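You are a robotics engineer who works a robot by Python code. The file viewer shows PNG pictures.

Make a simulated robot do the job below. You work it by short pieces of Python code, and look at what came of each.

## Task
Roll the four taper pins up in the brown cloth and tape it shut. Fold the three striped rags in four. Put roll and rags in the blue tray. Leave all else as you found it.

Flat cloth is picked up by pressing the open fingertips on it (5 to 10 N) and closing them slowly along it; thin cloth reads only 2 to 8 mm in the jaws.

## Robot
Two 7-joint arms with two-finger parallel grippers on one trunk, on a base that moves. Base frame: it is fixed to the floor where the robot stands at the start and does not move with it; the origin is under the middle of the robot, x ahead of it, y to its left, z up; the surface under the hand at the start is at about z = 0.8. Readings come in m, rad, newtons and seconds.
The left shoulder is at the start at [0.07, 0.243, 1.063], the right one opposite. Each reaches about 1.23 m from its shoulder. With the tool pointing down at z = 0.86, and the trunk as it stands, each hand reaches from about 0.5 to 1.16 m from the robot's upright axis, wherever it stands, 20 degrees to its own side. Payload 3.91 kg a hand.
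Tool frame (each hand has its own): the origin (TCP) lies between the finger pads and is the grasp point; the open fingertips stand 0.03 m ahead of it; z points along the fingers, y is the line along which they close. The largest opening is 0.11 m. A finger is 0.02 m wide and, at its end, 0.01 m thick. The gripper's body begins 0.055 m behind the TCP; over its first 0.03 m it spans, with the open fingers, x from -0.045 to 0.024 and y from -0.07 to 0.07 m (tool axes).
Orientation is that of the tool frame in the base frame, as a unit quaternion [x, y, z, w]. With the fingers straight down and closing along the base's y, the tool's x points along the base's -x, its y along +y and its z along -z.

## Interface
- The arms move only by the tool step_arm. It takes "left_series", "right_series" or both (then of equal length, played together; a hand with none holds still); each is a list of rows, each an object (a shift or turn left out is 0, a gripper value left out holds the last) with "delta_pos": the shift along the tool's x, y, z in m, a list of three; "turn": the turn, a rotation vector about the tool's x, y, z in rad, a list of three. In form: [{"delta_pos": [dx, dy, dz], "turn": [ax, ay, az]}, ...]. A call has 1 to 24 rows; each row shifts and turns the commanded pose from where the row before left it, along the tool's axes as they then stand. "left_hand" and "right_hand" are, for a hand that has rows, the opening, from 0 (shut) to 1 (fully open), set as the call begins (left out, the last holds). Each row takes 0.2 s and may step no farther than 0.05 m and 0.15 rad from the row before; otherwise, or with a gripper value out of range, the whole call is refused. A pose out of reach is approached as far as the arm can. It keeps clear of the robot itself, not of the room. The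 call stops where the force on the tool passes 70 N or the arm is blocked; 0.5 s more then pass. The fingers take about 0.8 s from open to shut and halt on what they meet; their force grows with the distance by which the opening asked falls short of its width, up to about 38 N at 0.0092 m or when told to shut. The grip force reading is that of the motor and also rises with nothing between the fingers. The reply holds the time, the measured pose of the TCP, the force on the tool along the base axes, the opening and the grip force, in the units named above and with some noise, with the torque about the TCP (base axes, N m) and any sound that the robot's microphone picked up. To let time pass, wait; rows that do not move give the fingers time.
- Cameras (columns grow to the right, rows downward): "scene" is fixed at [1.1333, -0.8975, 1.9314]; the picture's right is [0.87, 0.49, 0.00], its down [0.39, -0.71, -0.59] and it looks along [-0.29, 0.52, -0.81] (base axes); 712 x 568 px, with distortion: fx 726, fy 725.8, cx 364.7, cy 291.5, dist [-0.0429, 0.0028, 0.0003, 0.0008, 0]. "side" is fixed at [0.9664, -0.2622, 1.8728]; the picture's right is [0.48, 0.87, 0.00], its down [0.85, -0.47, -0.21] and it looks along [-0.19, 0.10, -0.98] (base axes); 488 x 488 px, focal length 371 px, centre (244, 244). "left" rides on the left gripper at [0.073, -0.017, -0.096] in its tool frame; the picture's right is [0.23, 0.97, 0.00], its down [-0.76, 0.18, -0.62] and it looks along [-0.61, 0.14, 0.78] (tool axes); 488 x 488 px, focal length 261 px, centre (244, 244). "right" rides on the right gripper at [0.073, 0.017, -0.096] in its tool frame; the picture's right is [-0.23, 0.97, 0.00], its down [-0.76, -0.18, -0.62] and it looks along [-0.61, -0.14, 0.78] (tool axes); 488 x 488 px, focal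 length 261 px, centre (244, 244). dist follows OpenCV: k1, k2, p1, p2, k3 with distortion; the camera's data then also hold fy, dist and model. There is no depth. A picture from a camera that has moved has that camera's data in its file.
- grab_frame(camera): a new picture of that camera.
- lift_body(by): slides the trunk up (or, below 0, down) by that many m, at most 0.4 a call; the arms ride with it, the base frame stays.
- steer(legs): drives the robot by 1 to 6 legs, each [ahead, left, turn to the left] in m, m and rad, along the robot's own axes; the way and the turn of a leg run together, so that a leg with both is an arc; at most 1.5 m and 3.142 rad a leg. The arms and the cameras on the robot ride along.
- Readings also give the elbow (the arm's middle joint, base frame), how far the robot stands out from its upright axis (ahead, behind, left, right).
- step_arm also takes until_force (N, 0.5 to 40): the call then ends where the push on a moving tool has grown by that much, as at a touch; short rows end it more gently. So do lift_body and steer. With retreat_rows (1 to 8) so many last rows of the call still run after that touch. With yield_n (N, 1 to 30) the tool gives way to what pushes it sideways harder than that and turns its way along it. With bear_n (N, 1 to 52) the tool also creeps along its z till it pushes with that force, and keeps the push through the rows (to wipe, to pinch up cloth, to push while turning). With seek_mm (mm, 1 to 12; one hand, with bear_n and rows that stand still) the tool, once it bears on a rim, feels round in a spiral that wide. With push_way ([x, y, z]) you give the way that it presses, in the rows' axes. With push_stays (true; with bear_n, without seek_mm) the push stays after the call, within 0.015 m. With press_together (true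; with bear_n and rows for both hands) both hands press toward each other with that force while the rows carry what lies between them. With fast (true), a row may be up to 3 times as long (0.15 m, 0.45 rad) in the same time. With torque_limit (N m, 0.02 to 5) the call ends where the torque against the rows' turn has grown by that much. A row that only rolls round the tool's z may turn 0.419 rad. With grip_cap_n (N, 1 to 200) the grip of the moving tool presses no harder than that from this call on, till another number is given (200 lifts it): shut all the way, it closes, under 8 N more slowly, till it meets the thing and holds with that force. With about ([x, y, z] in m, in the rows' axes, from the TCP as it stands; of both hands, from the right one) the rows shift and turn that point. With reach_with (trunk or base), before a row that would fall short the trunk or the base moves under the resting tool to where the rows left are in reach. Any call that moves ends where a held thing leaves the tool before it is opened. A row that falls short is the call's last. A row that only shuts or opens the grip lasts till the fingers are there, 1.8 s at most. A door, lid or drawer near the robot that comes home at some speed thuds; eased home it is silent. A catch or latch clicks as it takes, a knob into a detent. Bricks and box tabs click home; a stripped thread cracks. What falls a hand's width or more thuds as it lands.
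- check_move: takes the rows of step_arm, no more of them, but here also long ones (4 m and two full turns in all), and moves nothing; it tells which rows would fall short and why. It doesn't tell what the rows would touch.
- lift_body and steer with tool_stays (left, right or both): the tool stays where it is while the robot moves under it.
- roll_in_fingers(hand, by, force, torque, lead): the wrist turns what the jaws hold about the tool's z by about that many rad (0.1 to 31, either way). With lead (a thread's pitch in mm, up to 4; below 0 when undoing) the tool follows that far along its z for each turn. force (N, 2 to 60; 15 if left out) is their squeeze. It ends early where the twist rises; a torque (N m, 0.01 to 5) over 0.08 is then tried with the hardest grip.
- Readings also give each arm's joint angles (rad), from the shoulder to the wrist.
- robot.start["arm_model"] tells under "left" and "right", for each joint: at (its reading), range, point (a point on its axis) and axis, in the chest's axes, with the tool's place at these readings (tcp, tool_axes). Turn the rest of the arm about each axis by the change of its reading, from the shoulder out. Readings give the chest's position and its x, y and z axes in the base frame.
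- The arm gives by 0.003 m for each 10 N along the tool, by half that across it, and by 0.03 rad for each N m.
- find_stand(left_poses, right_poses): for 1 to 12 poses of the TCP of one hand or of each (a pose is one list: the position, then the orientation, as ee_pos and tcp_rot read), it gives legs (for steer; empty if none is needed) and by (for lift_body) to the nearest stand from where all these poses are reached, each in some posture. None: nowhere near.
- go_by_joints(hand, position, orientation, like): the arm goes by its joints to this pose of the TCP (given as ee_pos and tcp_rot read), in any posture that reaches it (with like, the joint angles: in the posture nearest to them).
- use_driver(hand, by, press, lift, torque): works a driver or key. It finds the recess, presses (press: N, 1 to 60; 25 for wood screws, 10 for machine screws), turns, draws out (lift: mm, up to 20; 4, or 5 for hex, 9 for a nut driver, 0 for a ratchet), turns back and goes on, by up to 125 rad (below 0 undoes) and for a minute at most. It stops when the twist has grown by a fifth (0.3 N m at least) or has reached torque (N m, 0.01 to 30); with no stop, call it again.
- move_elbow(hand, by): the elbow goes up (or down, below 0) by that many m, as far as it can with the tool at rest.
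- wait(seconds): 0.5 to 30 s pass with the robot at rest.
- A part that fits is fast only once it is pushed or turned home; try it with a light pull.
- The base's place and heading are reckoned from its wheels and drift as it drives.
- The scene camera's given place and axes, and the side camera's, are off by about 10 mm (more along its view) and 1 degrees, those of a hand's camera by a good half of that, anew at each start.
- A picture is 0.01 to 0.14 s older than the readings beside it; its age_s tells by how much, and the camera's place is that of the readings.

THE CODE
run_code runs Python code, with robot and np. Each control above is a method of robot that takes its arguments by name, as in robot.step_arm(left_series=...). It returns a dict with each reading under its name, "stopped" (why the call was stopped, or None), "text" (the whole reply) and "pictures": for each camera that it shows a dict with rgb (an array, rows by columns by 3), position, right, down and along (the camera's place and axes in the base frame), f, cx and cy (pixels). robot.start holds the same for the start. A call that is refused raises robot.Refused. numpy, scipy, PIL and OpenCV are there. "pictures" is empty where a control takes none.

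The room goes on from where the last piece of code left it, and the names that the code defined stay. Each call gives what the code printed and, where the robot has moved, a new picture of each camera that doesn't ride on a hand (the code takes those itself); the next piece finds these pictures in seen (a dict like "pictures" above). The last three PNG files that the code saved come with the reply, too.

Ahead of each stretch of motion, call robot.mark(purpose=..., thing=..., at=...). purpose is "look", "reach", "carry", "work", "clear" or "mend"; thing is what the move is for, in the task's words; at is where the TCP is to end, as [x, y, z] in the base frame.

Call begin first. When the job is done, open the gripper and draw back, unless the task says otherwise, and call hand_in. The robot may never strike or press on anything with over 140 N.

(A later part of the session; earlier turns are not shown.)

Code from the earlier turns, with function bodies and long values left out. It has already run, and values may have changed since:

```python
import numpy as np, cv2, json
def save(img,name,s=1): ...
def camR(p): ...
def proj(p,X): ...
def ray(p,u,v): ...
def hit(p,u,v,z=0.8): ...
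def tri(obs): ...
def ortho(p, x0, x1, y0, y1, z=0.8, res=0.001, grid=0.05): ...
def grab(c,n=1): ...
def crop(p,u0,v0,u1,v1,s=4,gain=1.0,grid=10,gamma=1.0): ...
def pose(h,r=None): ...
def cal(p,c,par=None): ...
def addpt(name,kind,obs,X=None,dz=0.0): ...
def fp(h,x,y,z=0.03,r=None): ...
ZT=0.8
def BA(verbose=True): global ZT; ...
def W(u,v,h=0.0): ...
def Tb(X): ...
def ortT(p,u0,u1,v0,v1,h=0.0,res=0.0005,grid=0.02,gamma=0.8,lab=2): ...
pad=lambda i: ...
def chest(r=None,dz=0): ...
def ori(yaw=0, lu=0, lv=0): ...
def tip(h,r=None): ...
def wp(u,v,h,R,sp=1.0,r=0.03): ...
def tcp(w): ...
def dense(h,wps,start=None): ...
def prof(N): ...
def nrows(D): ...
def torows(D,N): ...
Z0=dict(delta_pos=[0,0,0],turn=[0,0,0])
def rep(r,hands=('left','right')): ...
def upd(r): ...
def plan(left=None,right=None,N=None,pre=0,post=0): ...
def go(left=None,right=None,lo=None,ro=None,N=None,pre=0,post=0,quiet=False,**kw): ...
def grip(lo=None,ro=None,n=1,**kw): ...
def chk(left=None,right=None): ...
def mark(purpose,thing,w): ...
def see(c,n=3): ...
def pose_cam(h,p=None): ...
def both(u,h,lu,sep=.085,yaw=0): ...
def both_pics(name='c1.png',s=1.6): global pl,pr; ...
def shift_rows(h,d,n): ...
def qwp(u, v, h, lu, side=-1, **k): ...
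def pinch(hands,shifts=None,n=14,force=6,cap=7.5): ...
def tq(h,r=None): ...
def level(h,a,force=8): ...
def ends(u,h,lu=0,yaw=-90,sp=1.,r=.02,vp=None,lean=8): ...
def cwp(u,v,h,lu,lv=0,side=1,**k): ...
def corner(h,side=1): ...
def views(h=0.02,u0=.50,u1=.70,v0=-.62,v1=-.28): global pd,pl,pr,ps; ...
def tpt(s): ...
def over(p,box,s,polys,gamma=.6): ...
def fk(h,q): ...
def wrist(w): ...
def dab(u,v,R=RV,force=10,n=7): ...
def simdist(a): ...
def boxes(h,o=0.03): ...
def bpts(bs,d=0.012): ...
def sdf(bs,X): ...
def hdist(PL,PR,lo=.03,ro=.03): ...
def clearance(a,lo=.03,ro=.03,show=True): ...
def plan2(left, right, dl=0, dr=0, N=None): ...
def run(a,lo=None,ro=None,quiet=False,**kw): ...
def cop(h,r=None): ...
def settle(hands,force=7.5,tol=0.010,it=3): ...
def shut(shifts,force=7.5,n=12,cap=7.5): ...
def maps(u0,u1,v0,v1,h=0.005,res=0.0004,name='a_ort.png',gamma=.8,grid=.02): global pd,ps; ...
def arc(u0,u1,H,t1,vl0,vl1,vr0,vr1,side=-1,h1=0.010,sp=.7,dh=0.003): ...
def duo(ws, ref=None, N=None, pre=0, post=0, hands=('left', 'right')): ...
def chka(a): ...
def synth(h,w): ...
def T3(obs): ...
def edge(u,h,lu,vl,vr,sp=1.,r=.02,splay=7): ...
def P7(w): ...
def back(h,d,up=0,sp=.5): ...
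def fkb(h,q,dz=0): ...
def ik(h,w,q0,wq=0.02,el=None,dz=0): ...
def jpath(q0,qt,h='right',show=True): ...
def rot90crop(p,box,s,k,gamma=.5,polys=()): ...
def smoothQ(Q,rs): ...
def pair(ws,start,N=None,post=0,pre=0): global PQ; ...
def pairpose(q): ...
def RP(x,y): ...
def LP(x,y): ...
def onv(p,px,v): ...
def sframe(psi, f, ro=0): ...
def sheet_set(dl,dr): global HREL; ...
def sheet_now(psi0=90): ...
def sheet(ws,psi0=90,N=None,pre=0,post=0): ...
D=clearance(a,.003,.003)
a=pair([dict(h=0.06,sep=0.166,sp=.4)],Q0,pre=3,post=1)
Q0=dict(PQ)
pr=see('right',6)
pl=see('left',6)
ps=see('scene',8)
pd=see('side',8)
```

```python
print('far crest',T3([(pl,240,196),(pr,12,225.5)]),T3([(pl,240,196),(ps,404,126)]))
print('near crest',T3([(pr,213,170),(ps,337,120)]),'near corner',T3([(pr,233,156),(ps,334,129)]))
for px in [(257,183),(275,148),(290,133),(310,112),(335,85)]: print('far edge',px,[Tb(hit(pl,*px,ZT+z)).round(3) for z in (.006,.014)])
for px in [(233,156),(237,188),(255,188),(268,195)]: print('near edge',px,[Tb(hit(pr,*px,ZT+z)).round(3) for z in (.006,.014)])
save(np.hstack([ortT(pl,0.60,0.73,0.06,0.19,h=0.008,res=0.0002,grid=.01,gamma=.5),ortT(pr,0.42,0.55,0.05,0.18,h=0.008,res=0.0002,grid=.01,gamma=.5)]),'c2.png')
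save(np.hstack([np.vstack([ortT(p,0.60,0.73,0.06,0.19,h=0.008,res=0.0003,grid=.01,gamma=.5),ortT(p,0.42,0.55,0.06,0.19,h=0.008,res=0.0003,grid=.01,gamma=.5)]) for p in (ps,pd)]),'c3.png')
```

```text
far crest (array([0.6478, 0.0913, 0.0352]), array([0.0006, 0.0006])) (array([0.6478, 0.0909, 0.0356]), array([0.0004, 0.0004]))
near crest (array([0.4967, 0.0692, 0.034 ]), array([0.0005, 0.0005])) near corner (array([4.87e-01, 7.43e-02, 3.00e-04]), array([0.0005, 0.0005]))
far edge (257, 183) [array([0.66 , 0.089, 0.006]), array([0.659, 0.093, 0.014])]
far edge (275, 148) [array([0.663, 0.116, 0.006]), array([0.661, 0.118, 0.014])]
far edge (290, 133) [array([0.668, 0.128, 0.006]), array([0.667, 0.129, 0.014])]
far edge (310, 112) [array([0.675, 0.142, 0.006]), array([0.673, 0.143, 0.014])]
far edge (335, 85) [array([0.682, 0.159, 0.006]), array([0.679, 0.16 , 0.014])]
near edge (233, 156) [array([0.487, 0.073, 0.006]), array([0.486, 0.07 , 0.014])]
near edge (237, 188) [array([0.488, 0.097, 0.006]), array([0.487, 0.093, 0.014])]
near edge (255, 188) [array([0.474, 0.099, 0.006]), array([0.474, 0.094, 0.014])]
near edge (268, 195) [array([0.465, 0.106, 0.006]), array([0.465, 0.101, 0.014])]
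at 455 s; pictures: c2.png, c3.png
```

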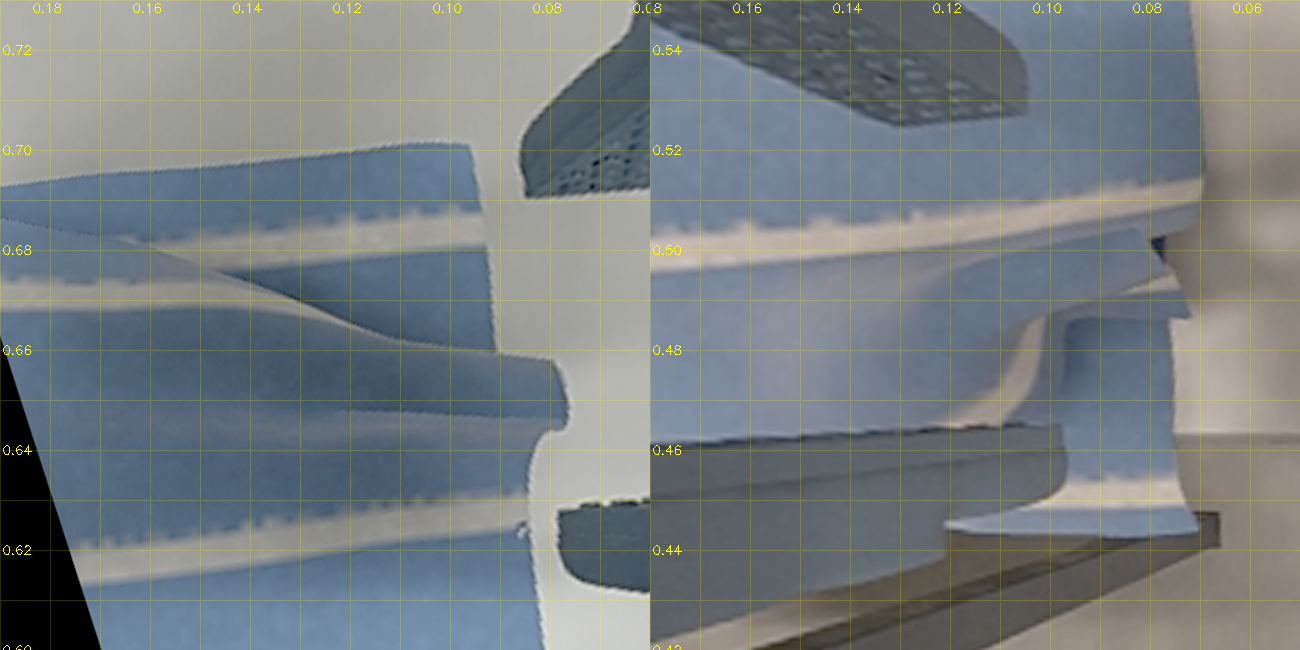

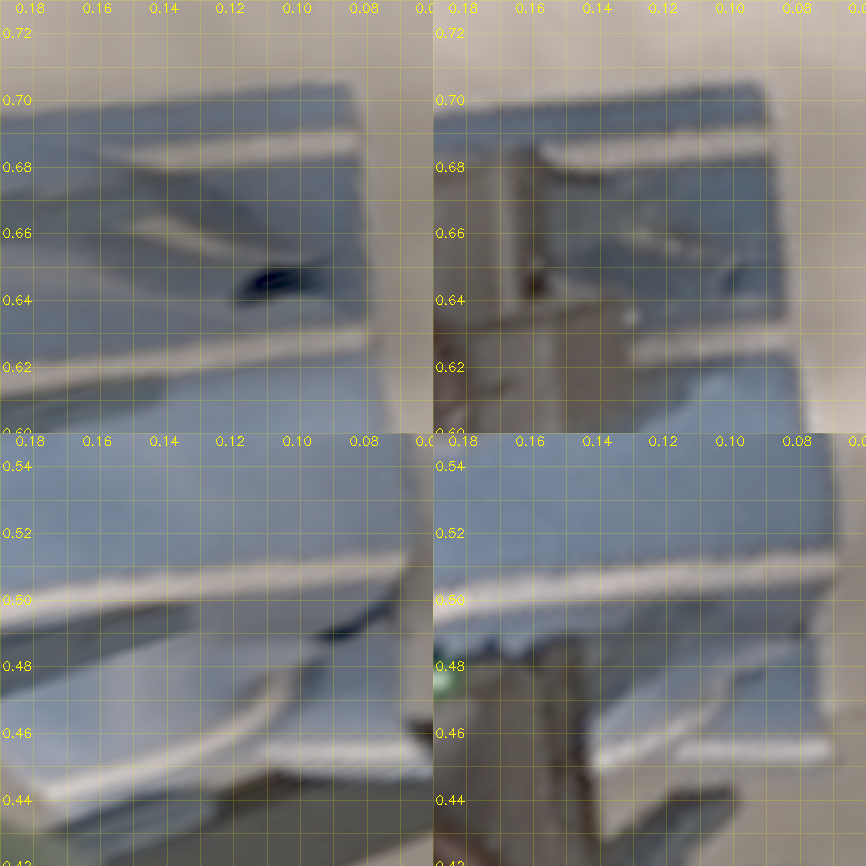

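```python
Lw=[wp(0.668,0.128,0.04,ori(-108),r=.012,sp=.5),wp(0.6665,0.134,0.009,ori(-113),sp=.35)]
Rw=[wp(0.476,0.104,0.04,ori(116),r=.012,sp=.5),wp(0.478,0.108,0.009,ori(122),sp=.35)]
a=plan(Lw,Rw); D=clearance(a,.003,.003)
if D.min()>0.01 and chka(a):
    mark('work','blue striped rag',wp(0.69,0.131,0.006,ori(-85)))
    run(a,lo=0,ro=0,grip_cap_n=15)
    r=upd(robot.step_arm(left_series=[Z0]*2,right_series=[Z0]*2,bear_n=3)); rep(r)
    both_pics()
```

```text
hand gap mm [31 33 33 34 32 31] | body low [0.094 0.094] max u [0.743 0.556]
6 rows: every row is in reach
t=456.8 stop=None
  left tip=[0.6657 0.1337 0.0089] open=0.0103 grip=0.6 F=[-0.4  1.1  0. ]
  right tip=[0.4782 0.1083 0.0088] open=0.0146 grip=0.1 F=[-1.  -0.1  0.3]
  left joints allow a turn about the tool's z of: [2.269, -4.363] | right joints allow a turn about the tool's z of: [4.363, -2.793]
t=458.0 stop=None
  left tip=[0.6655 0.1335 0.0075] open=0.0024 grip=15.9 F=[-2.   0.7  3.8]
  right tip=[0.478  0.1085 0.0076] open=0.0027 grip=16.0 F=[ 1.  -0.7  3.2]
  left joints allow a turn about the tool's z of: [2.269, -4.363] | right joints allow a turn about the tool's z of: [4.363, -2.793]
at 458 s; pictures: scene, side, c1.png
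```

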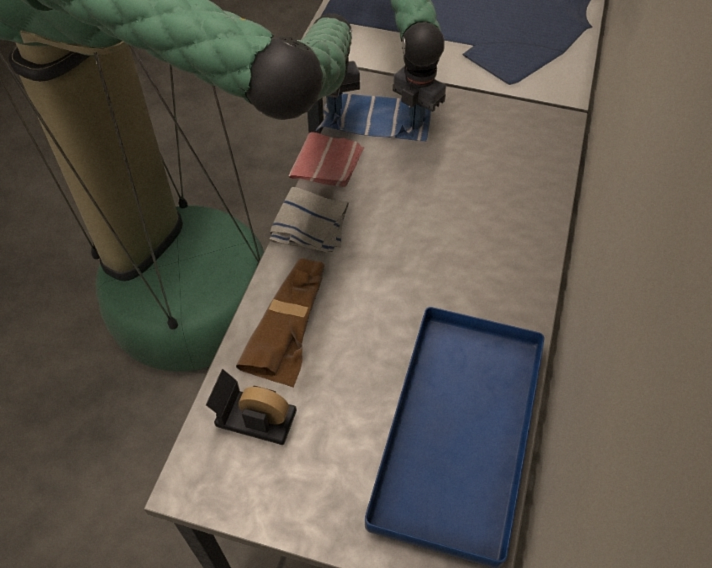

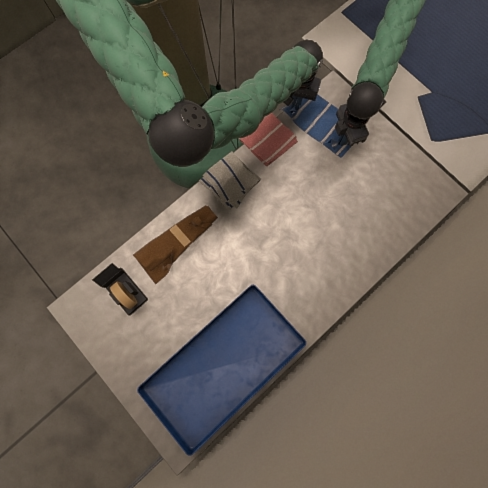

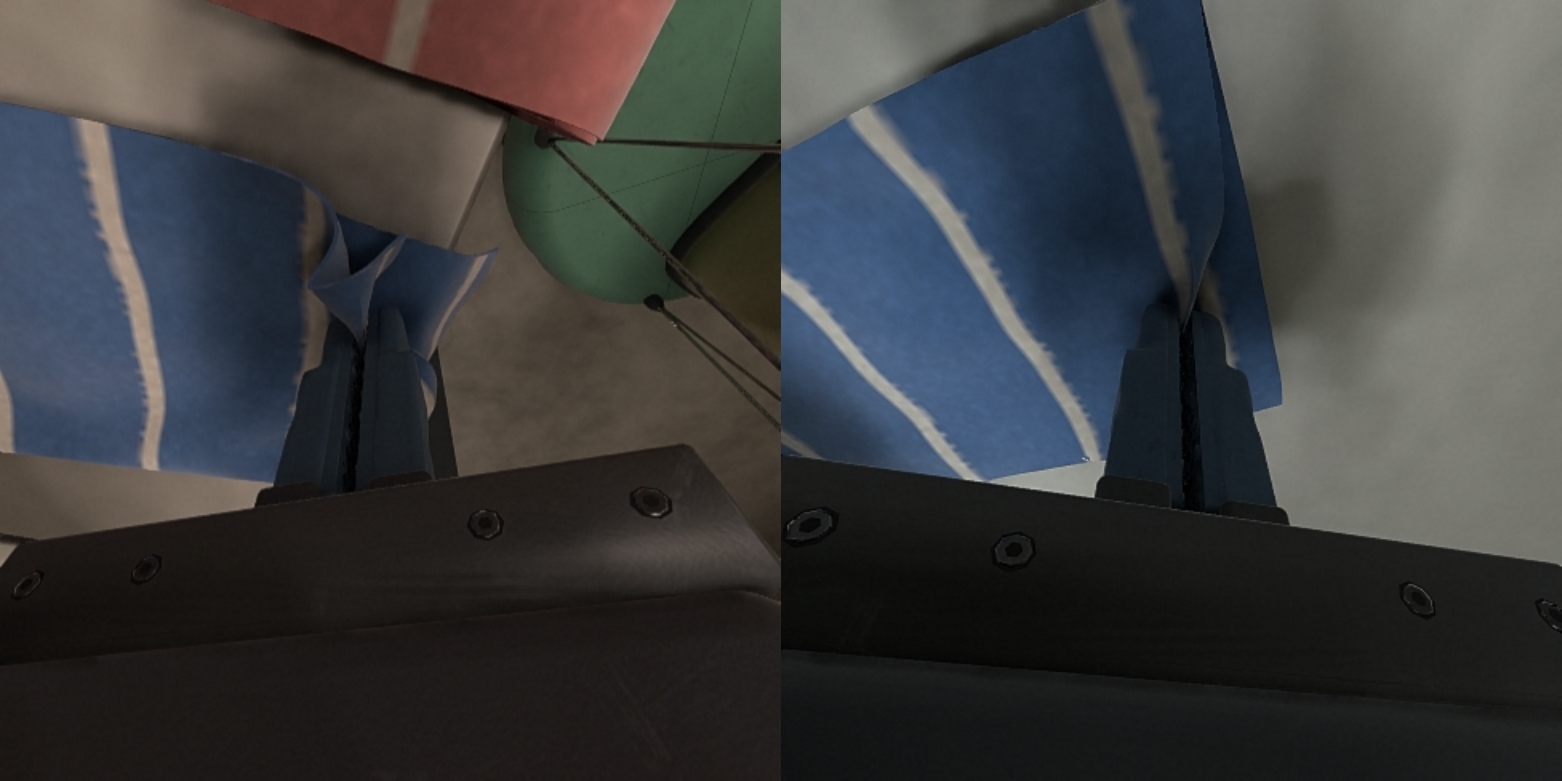

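```python
pr=see('right',6); pl=see('left',6); ps=see('scene',8); pd=see('side',8)
save(np.hstack([crop(pr,170,100,320,270,s=5,gamma=.5),crop(pl,180,100,330,270,s=5,gamma=.5)]),'c2.png')
save(np.hstack([crop(ps,310,80,440,150,s=8,gamma=.5),crop(pd,275,90,375,160,s=8,gamma=.5)]),'c3.png')
```

```text
at 458 s; pictures: c2.png, c3.png
```

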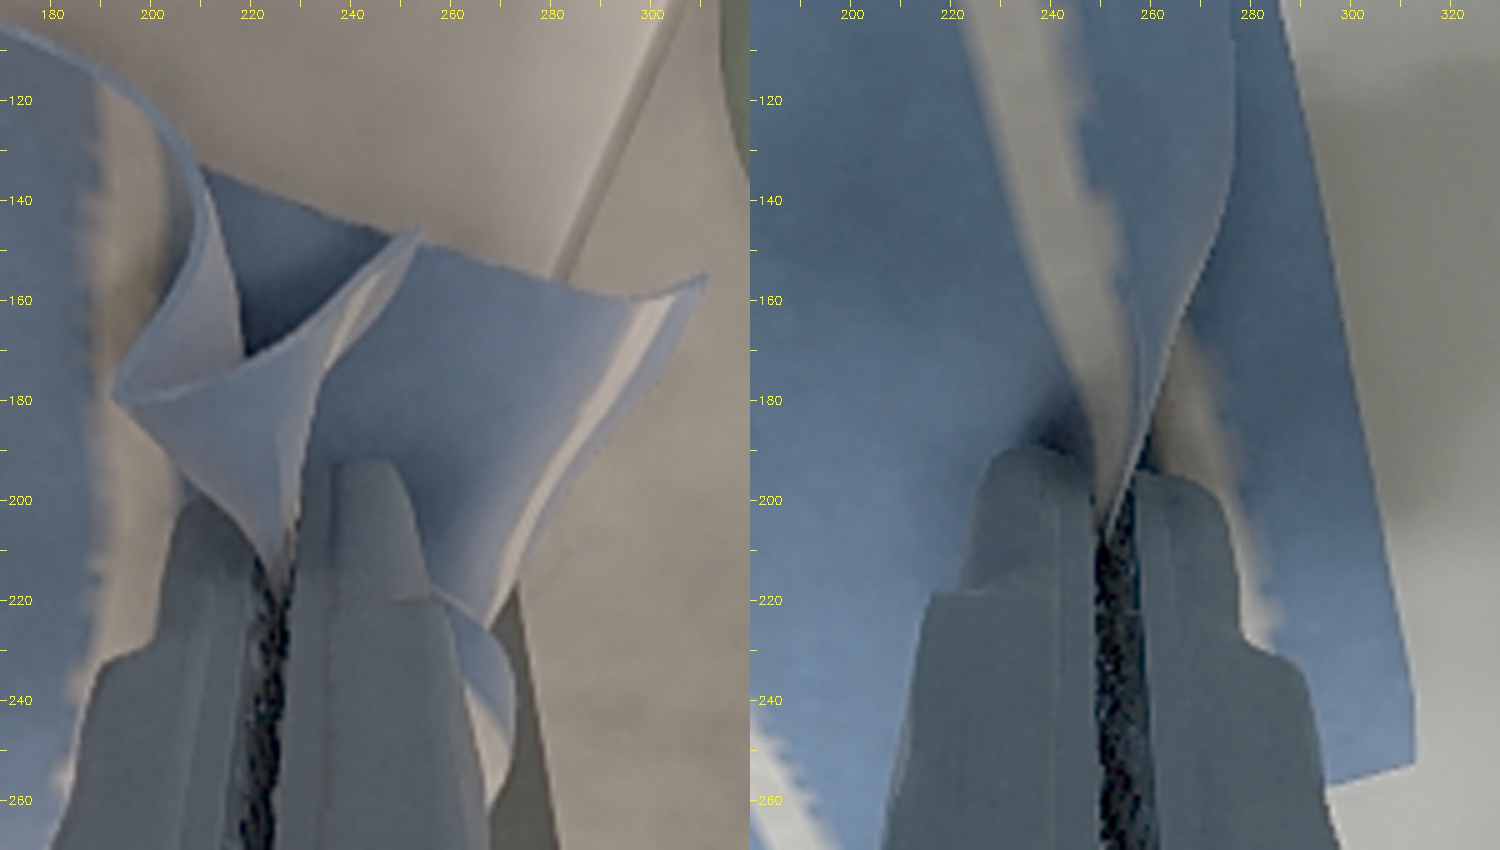

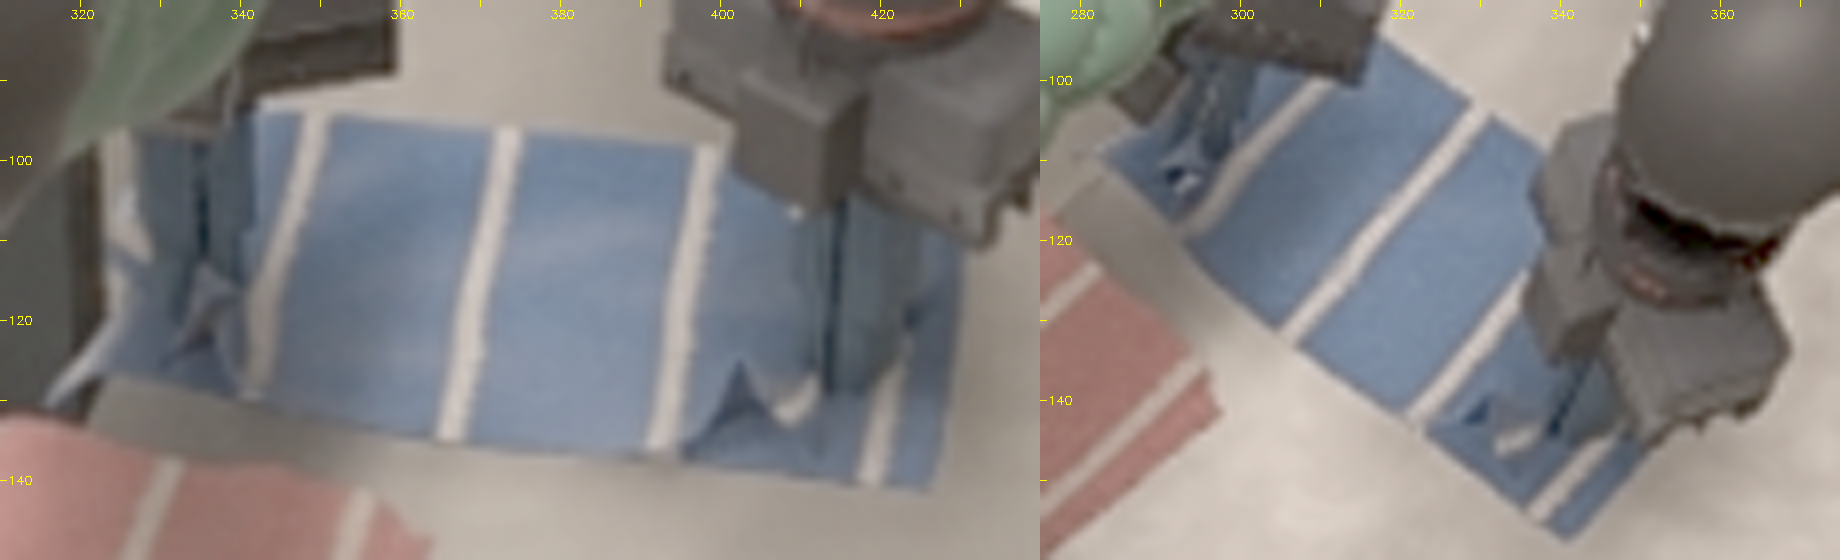

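```python
mark('mend','blue striped rag',wp(0.672,0.128,0.045,ori(-108)))
go(left=[wp(0.670,0.131,0.045,ori(-108),sp=.5)],right=[wp(0.476,0.098,0.047,ori(112),sp=.5)],lo=.014,ro=.014,pre=3,post=1)
pr=see('right',6); pl=see('left',6); ps=see('scene',8); pd=see('side',8)
save(np.hstack([crop(pr,150,80,320,270,s=5,gamma=.5),crop(pl,160,80,330,270,s=5,gamma=.5)]),'c2.png')
save(np.hstack([crop(ps,310,80,440,150,s=8,gamma=.5),crop(pd,275,90,375,160,s=8,gamma=.5)]),'c3.png')
save(np.hstack([ortT(pl,0.60,0.73,0.06,0.19,h=0.008,res=0.0002,grid=.01,gamma=.5),ortT(pr,0.42,0.55,0.05,0.18,h=0.008,res=0.0002,grid=.01,gamma=.5)]),'c4.png')
```

```text
t=461.0 stop=None
  left tip=[0.6705 0.1313 0.0441] open=0.0135 grip=0.0 F=[-0.3  0.9 -1. ]
  right tip=[0.4765 0.0977 0.0467] open=0.0135 grip=0.0 F=[-1.1 -0.2  0.2]
  left joints allow a turn about the tool's z of: [2.269, -4.189] | right joints allow a turn about the tool's z of: [3.84, -2.967]
at 461 s; pictures: scene, side, c2.png, c3.png, c4.png
```

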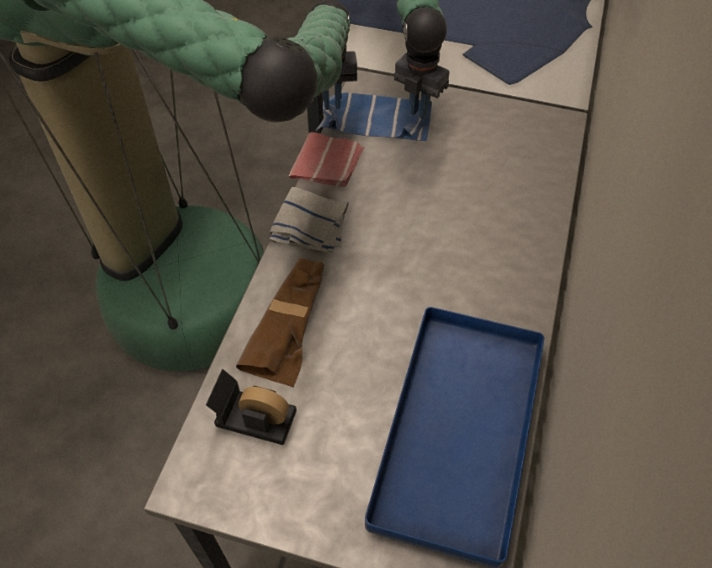

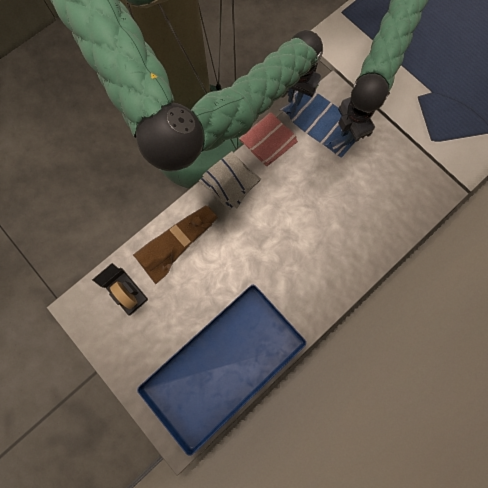

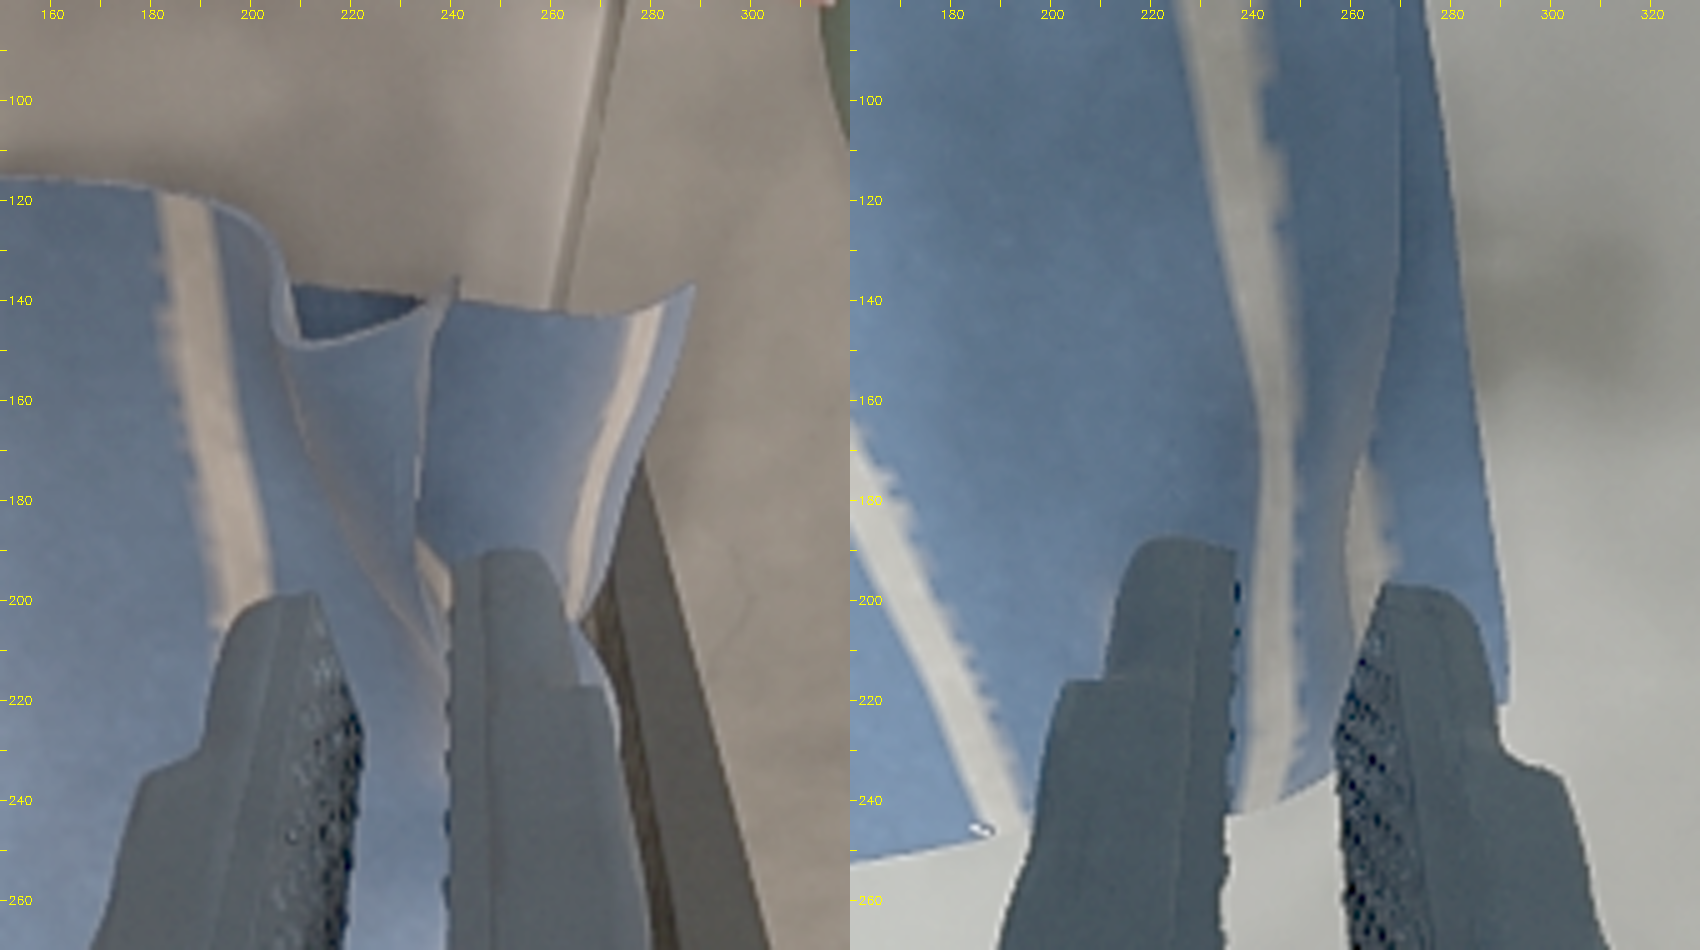

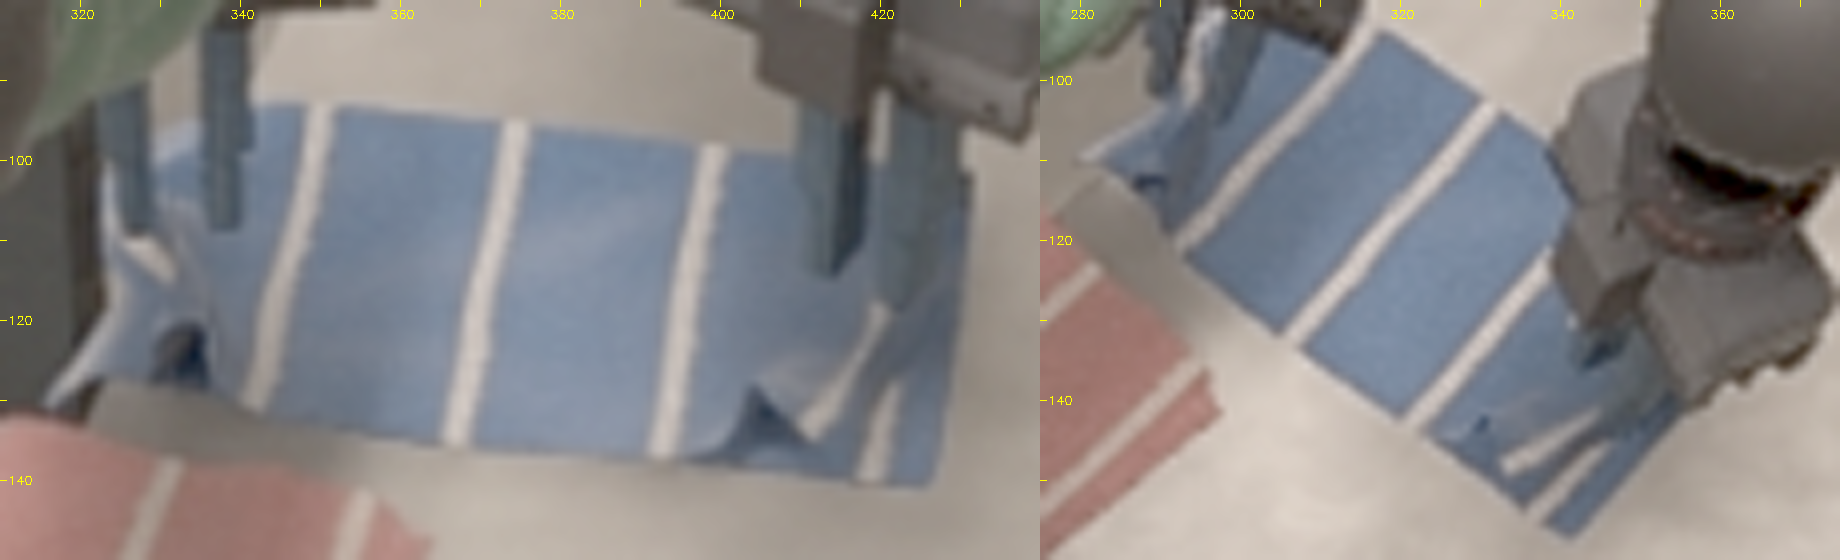

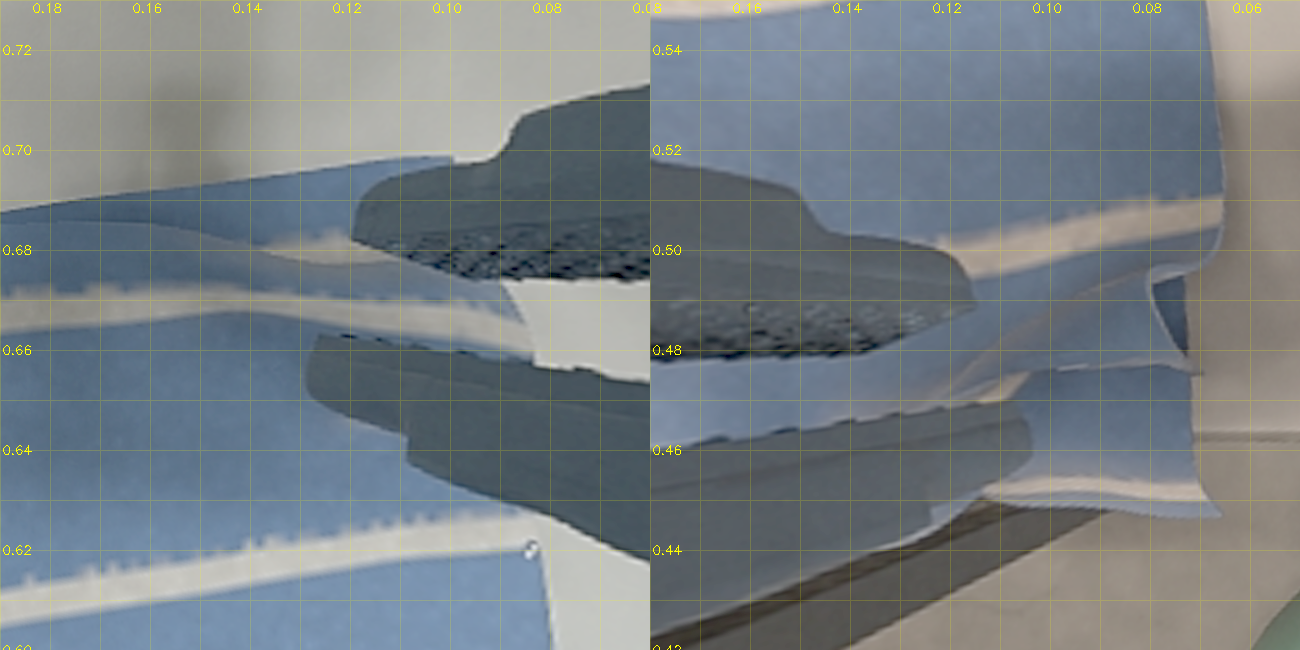

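```python
Lw=[wp(0.676,0.104,0.03,ori(-92),sp=.25)]
Rw=[wp(0.462,0.090,0.04,ori(97),sp=.25,r=.006),wp(0.461,0.088,0.026,ori(95),sp=.25)]
a=plan(Lw,Rw,N=6,post=1); D=clearance(a,.014,.014)
r=run(a,lo=0,ro=0,grip_cap_n=25)
if max(r['left_opening'],r['right_opening'])>0.002: r=grip(lo=0,ro=0)
if max(r['left_opening'],r['right_opening'])<0.0015:
    go(left=[wp(0.670,0.103,0.008,ori(-90),sp=.3)],right=[wp(0.472,0.088,0.013,ori(95),sp=.3,r=.004),wp(0.483,0.088,0.008,ori(95),sp=.25)])
    r=upd(robot.step_arm(left_series=[Z0]*2,right_series=[Z0]*2,bear_n=3)); rep(r)
pr=see('right',4); pl=see('left',4); ps=see('scene',6); pd=see('side',6)
save(np.hstack([crop(pr,150,80,320,270,s=5,gamma=.5),crop(pl,160,80,330,270,s=5,gamma=.5)]),'c2.png')
save(np.hstack([crop(ps,310,80,440,150,s=8,gamma=.5),crop(pd,275,90,375,160,s=8,gamma=.5)]),'c3.png')
```

```text
hand gap mm [44 51 59 65 70 72 72] | body low [0.115 0.111] max u [0.747 0.549]
t=462.6 stop=None
  left tip=[0.6756 0.1038 0.0298] open=0.0000 grip=0.0 F=[-0.4  0.7 -0.6]
  right tip=[0.4605 0.088  0.0251] open=0.0000 grip=0.1 F=[-1.1 -0.5  0. ]
  left joints allow a turn about the tool's z of: [2.618, -4.014] | right joints allow a turn about the tool's z of: [3.665, -3.316]
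t=463.9 stop=None
  left tip=[0.67   0.1028 0.0079] open=0.0000 grip=0.1 F=[-0.2  1.1 -0.3]
  right tip=[0.4829 0.0878 0.0085] open=0.0000 grip=0.1 F=[-1.5 -0.4  0.7]
  left joints allow a turn about the tool's z of: [2.793, -4.014] | right joints allow a turn about the tool's z of: [3.84, -3.316]
t=464.6 stop=None
  left tip=[0.6706 0.1029 0.0058] open=0.0000 grip=0.0 F=[-1.   0.3  2.2]
  right tip=[0.4833 0.0871 0.0073] open=0.0000 grip=0.1 F=[-1.6 -0.1  0.7]
  left joints allow a turn about the tool's z of: [2.793, -4.014] | right joints allow a turn about the tool's z of: [4.014, -3.316]
at 465 s; pictures: scene, side, c2.png, c3.png
```

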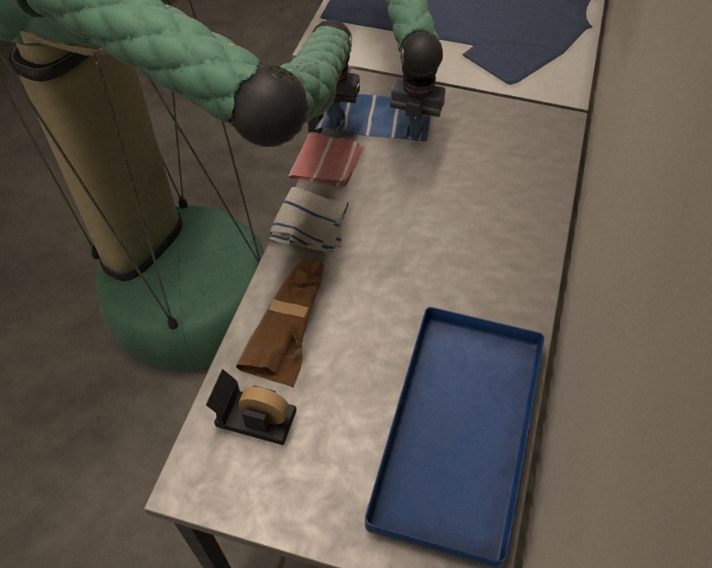

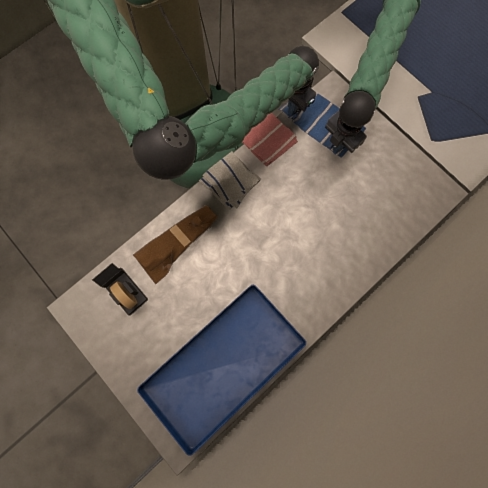

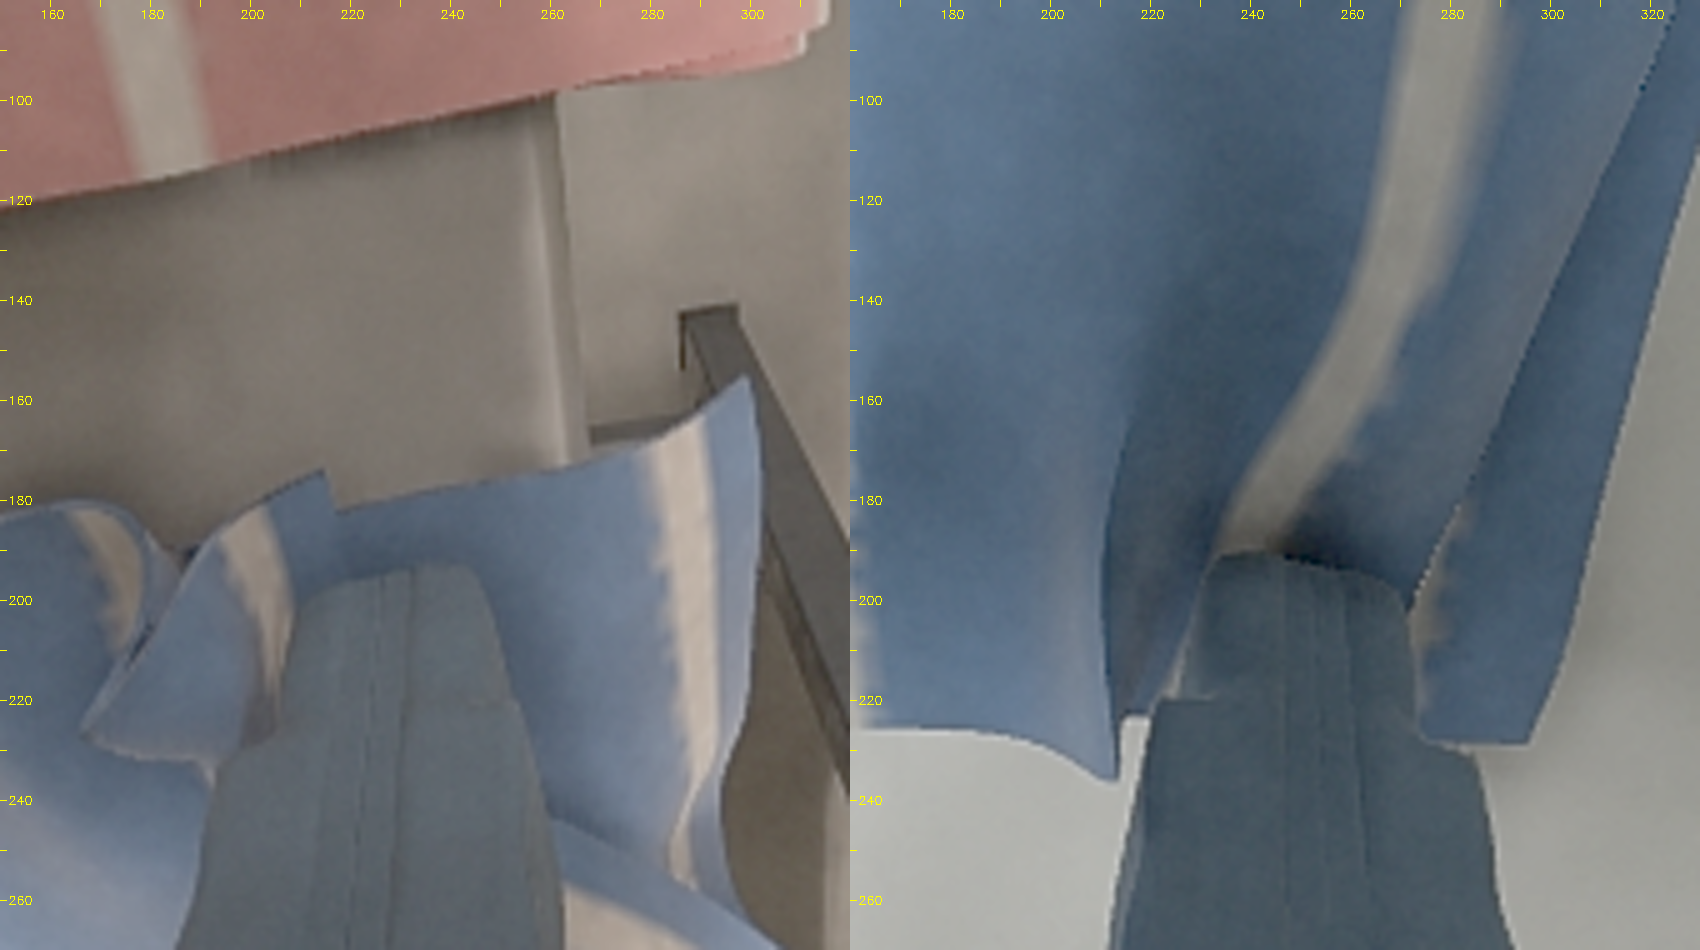

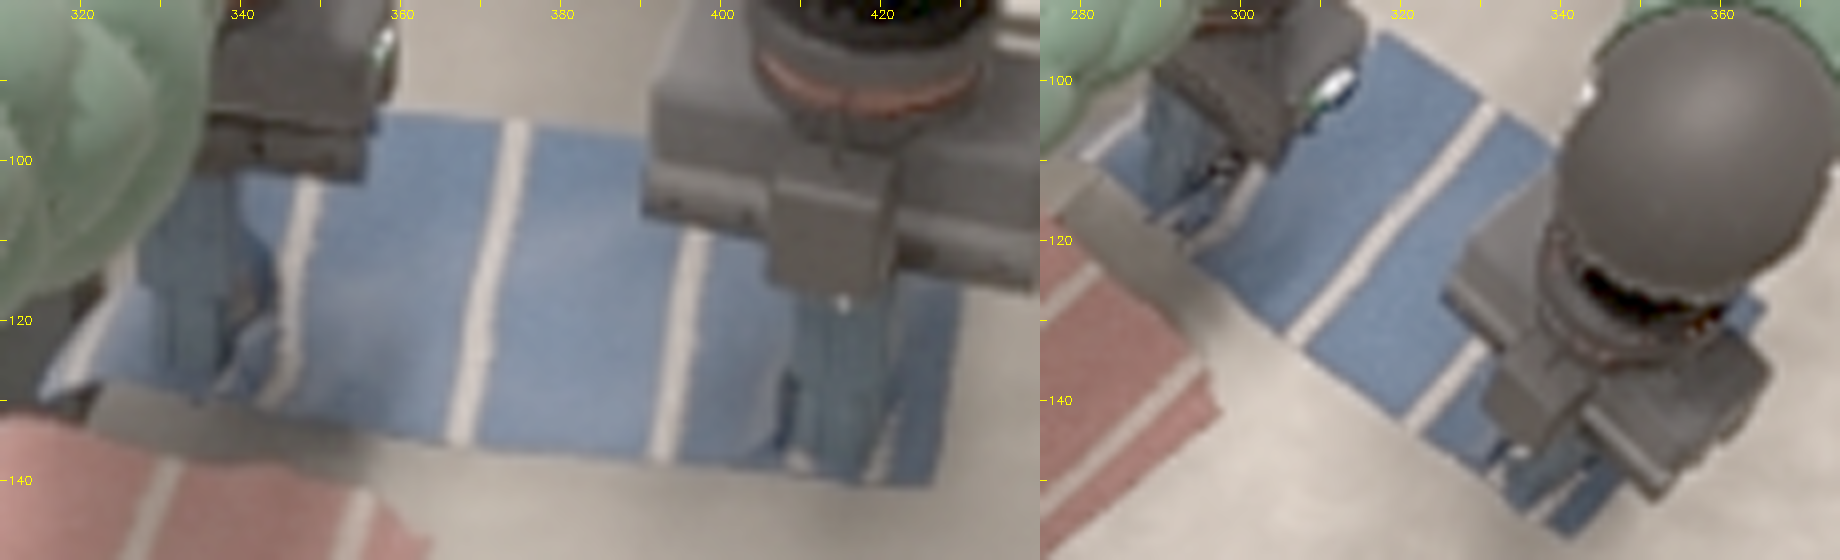

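```python
go(right=[wp(0.486,0.088,0.012,ori(95),sp=.2,r=.003),wp(0.492,0.088,0.0105,ori(95),sp=.2,r=.002),wp(0.492,0.088,0.0062,ori(95),sp=.2)],N=4)
r=upd(robot.step_arm(left_series=[Z0]*2,right_series=[Z0]*2,bear_n=3)); rep(r)
pr=see('right',4)
save(crop(pr,150,120,320,270,s=5,gamma=.5),'c2.png')
```

```text
t=465.8 stop=None
  right tip=[0.4919 0.0879 0.0065] open=0.0000 grip=0.1 F=[-1.  -0.6  1.2]
  right joints allow a turn about the tool's z of: [4.014, -3.142]
t=466.5 stop=None
  left tip=[0.67   0.103  0.0057] open=0.0000 grip=0.1 F=[0.3 0.8 2.8]
  right tip=[0.492  0.0884 0.0061] open=0.0000 grip=0.0 F=[-1.4 -1.2  3.5]
  left joints allow a turn about the tool's z of: [2.793, -4.014] | right joints allow a turn about the tool's z of: [4.014, -3.142]
at 467 s; pictures: scene, side, c2.png
```

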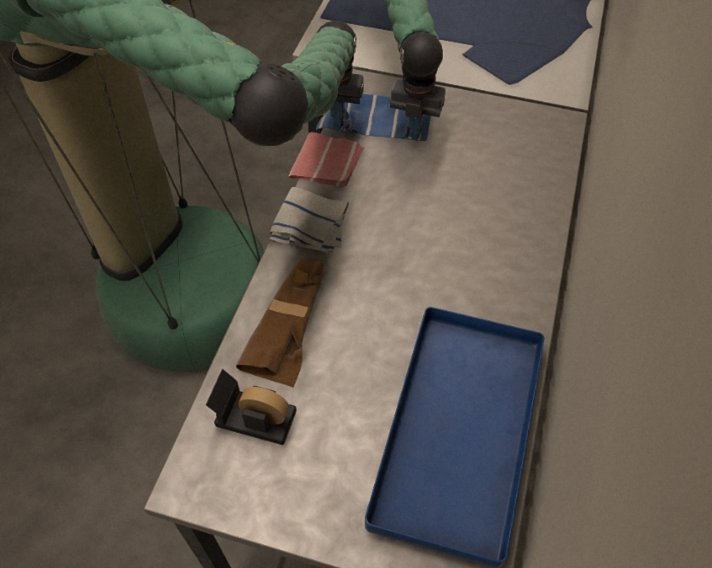

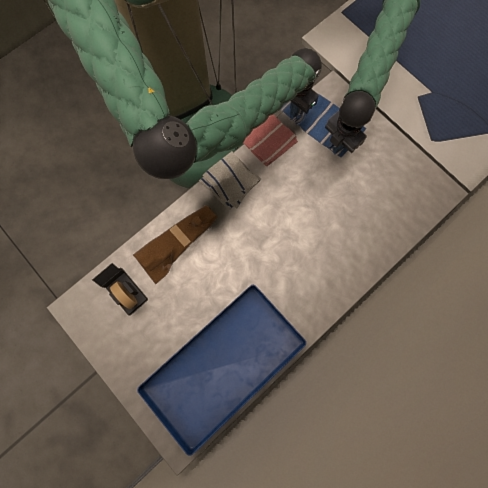

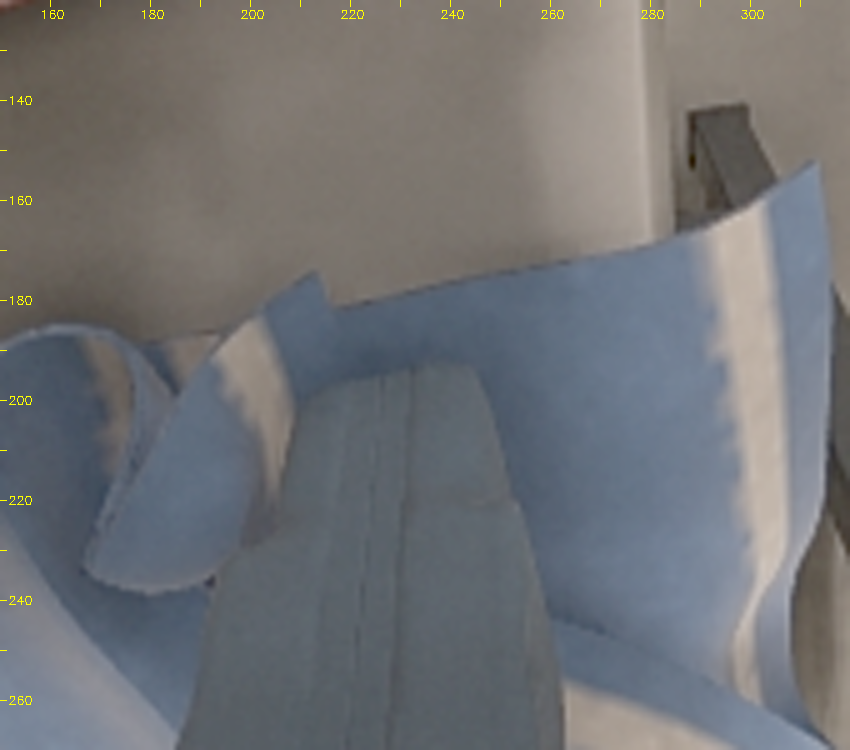

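```python
r=upd(robot.step_arm(left_series=shift_rows('left',[0.018,0.001,0],5),right_series=shift_rows('right',[-0.014,0,0],5),bear_n=3)); rep(r)
pr=see('right',4); pl=see('left',4); ps=see('scene',6); pd=see('side',6)
save(np.hstack([crop(pr,150,80,320,270,s=5,gamma=.5),crop(pl,160,80,330,270,s=5,gamma=.5)]),'c2.png')
save(np.hstack([crop(ps,310,80,440,150,s=8,gamma=.5),crop(pd,275,90,375,160,s=8,gamma=.5)]),'c3.png')
```

```text
t=467.9 stop=None
  left tip=[0.688  0.1037 0.0057] open=0.0000 grip=0.3 F=[-1.5  0.6  2.2]
  right tip=[0.4781 0.0884 0.0058] open=0.0000 grip=0.4 F=[-1.  -0.5  1.3]
  left joints allow a turn about the tool's z of: [2.618, -4.014] | right joints allow a turn about the tool's z of: [4.014, -3.316]
at 468 s; pictures: scene, side, c2.png, c3.png
```

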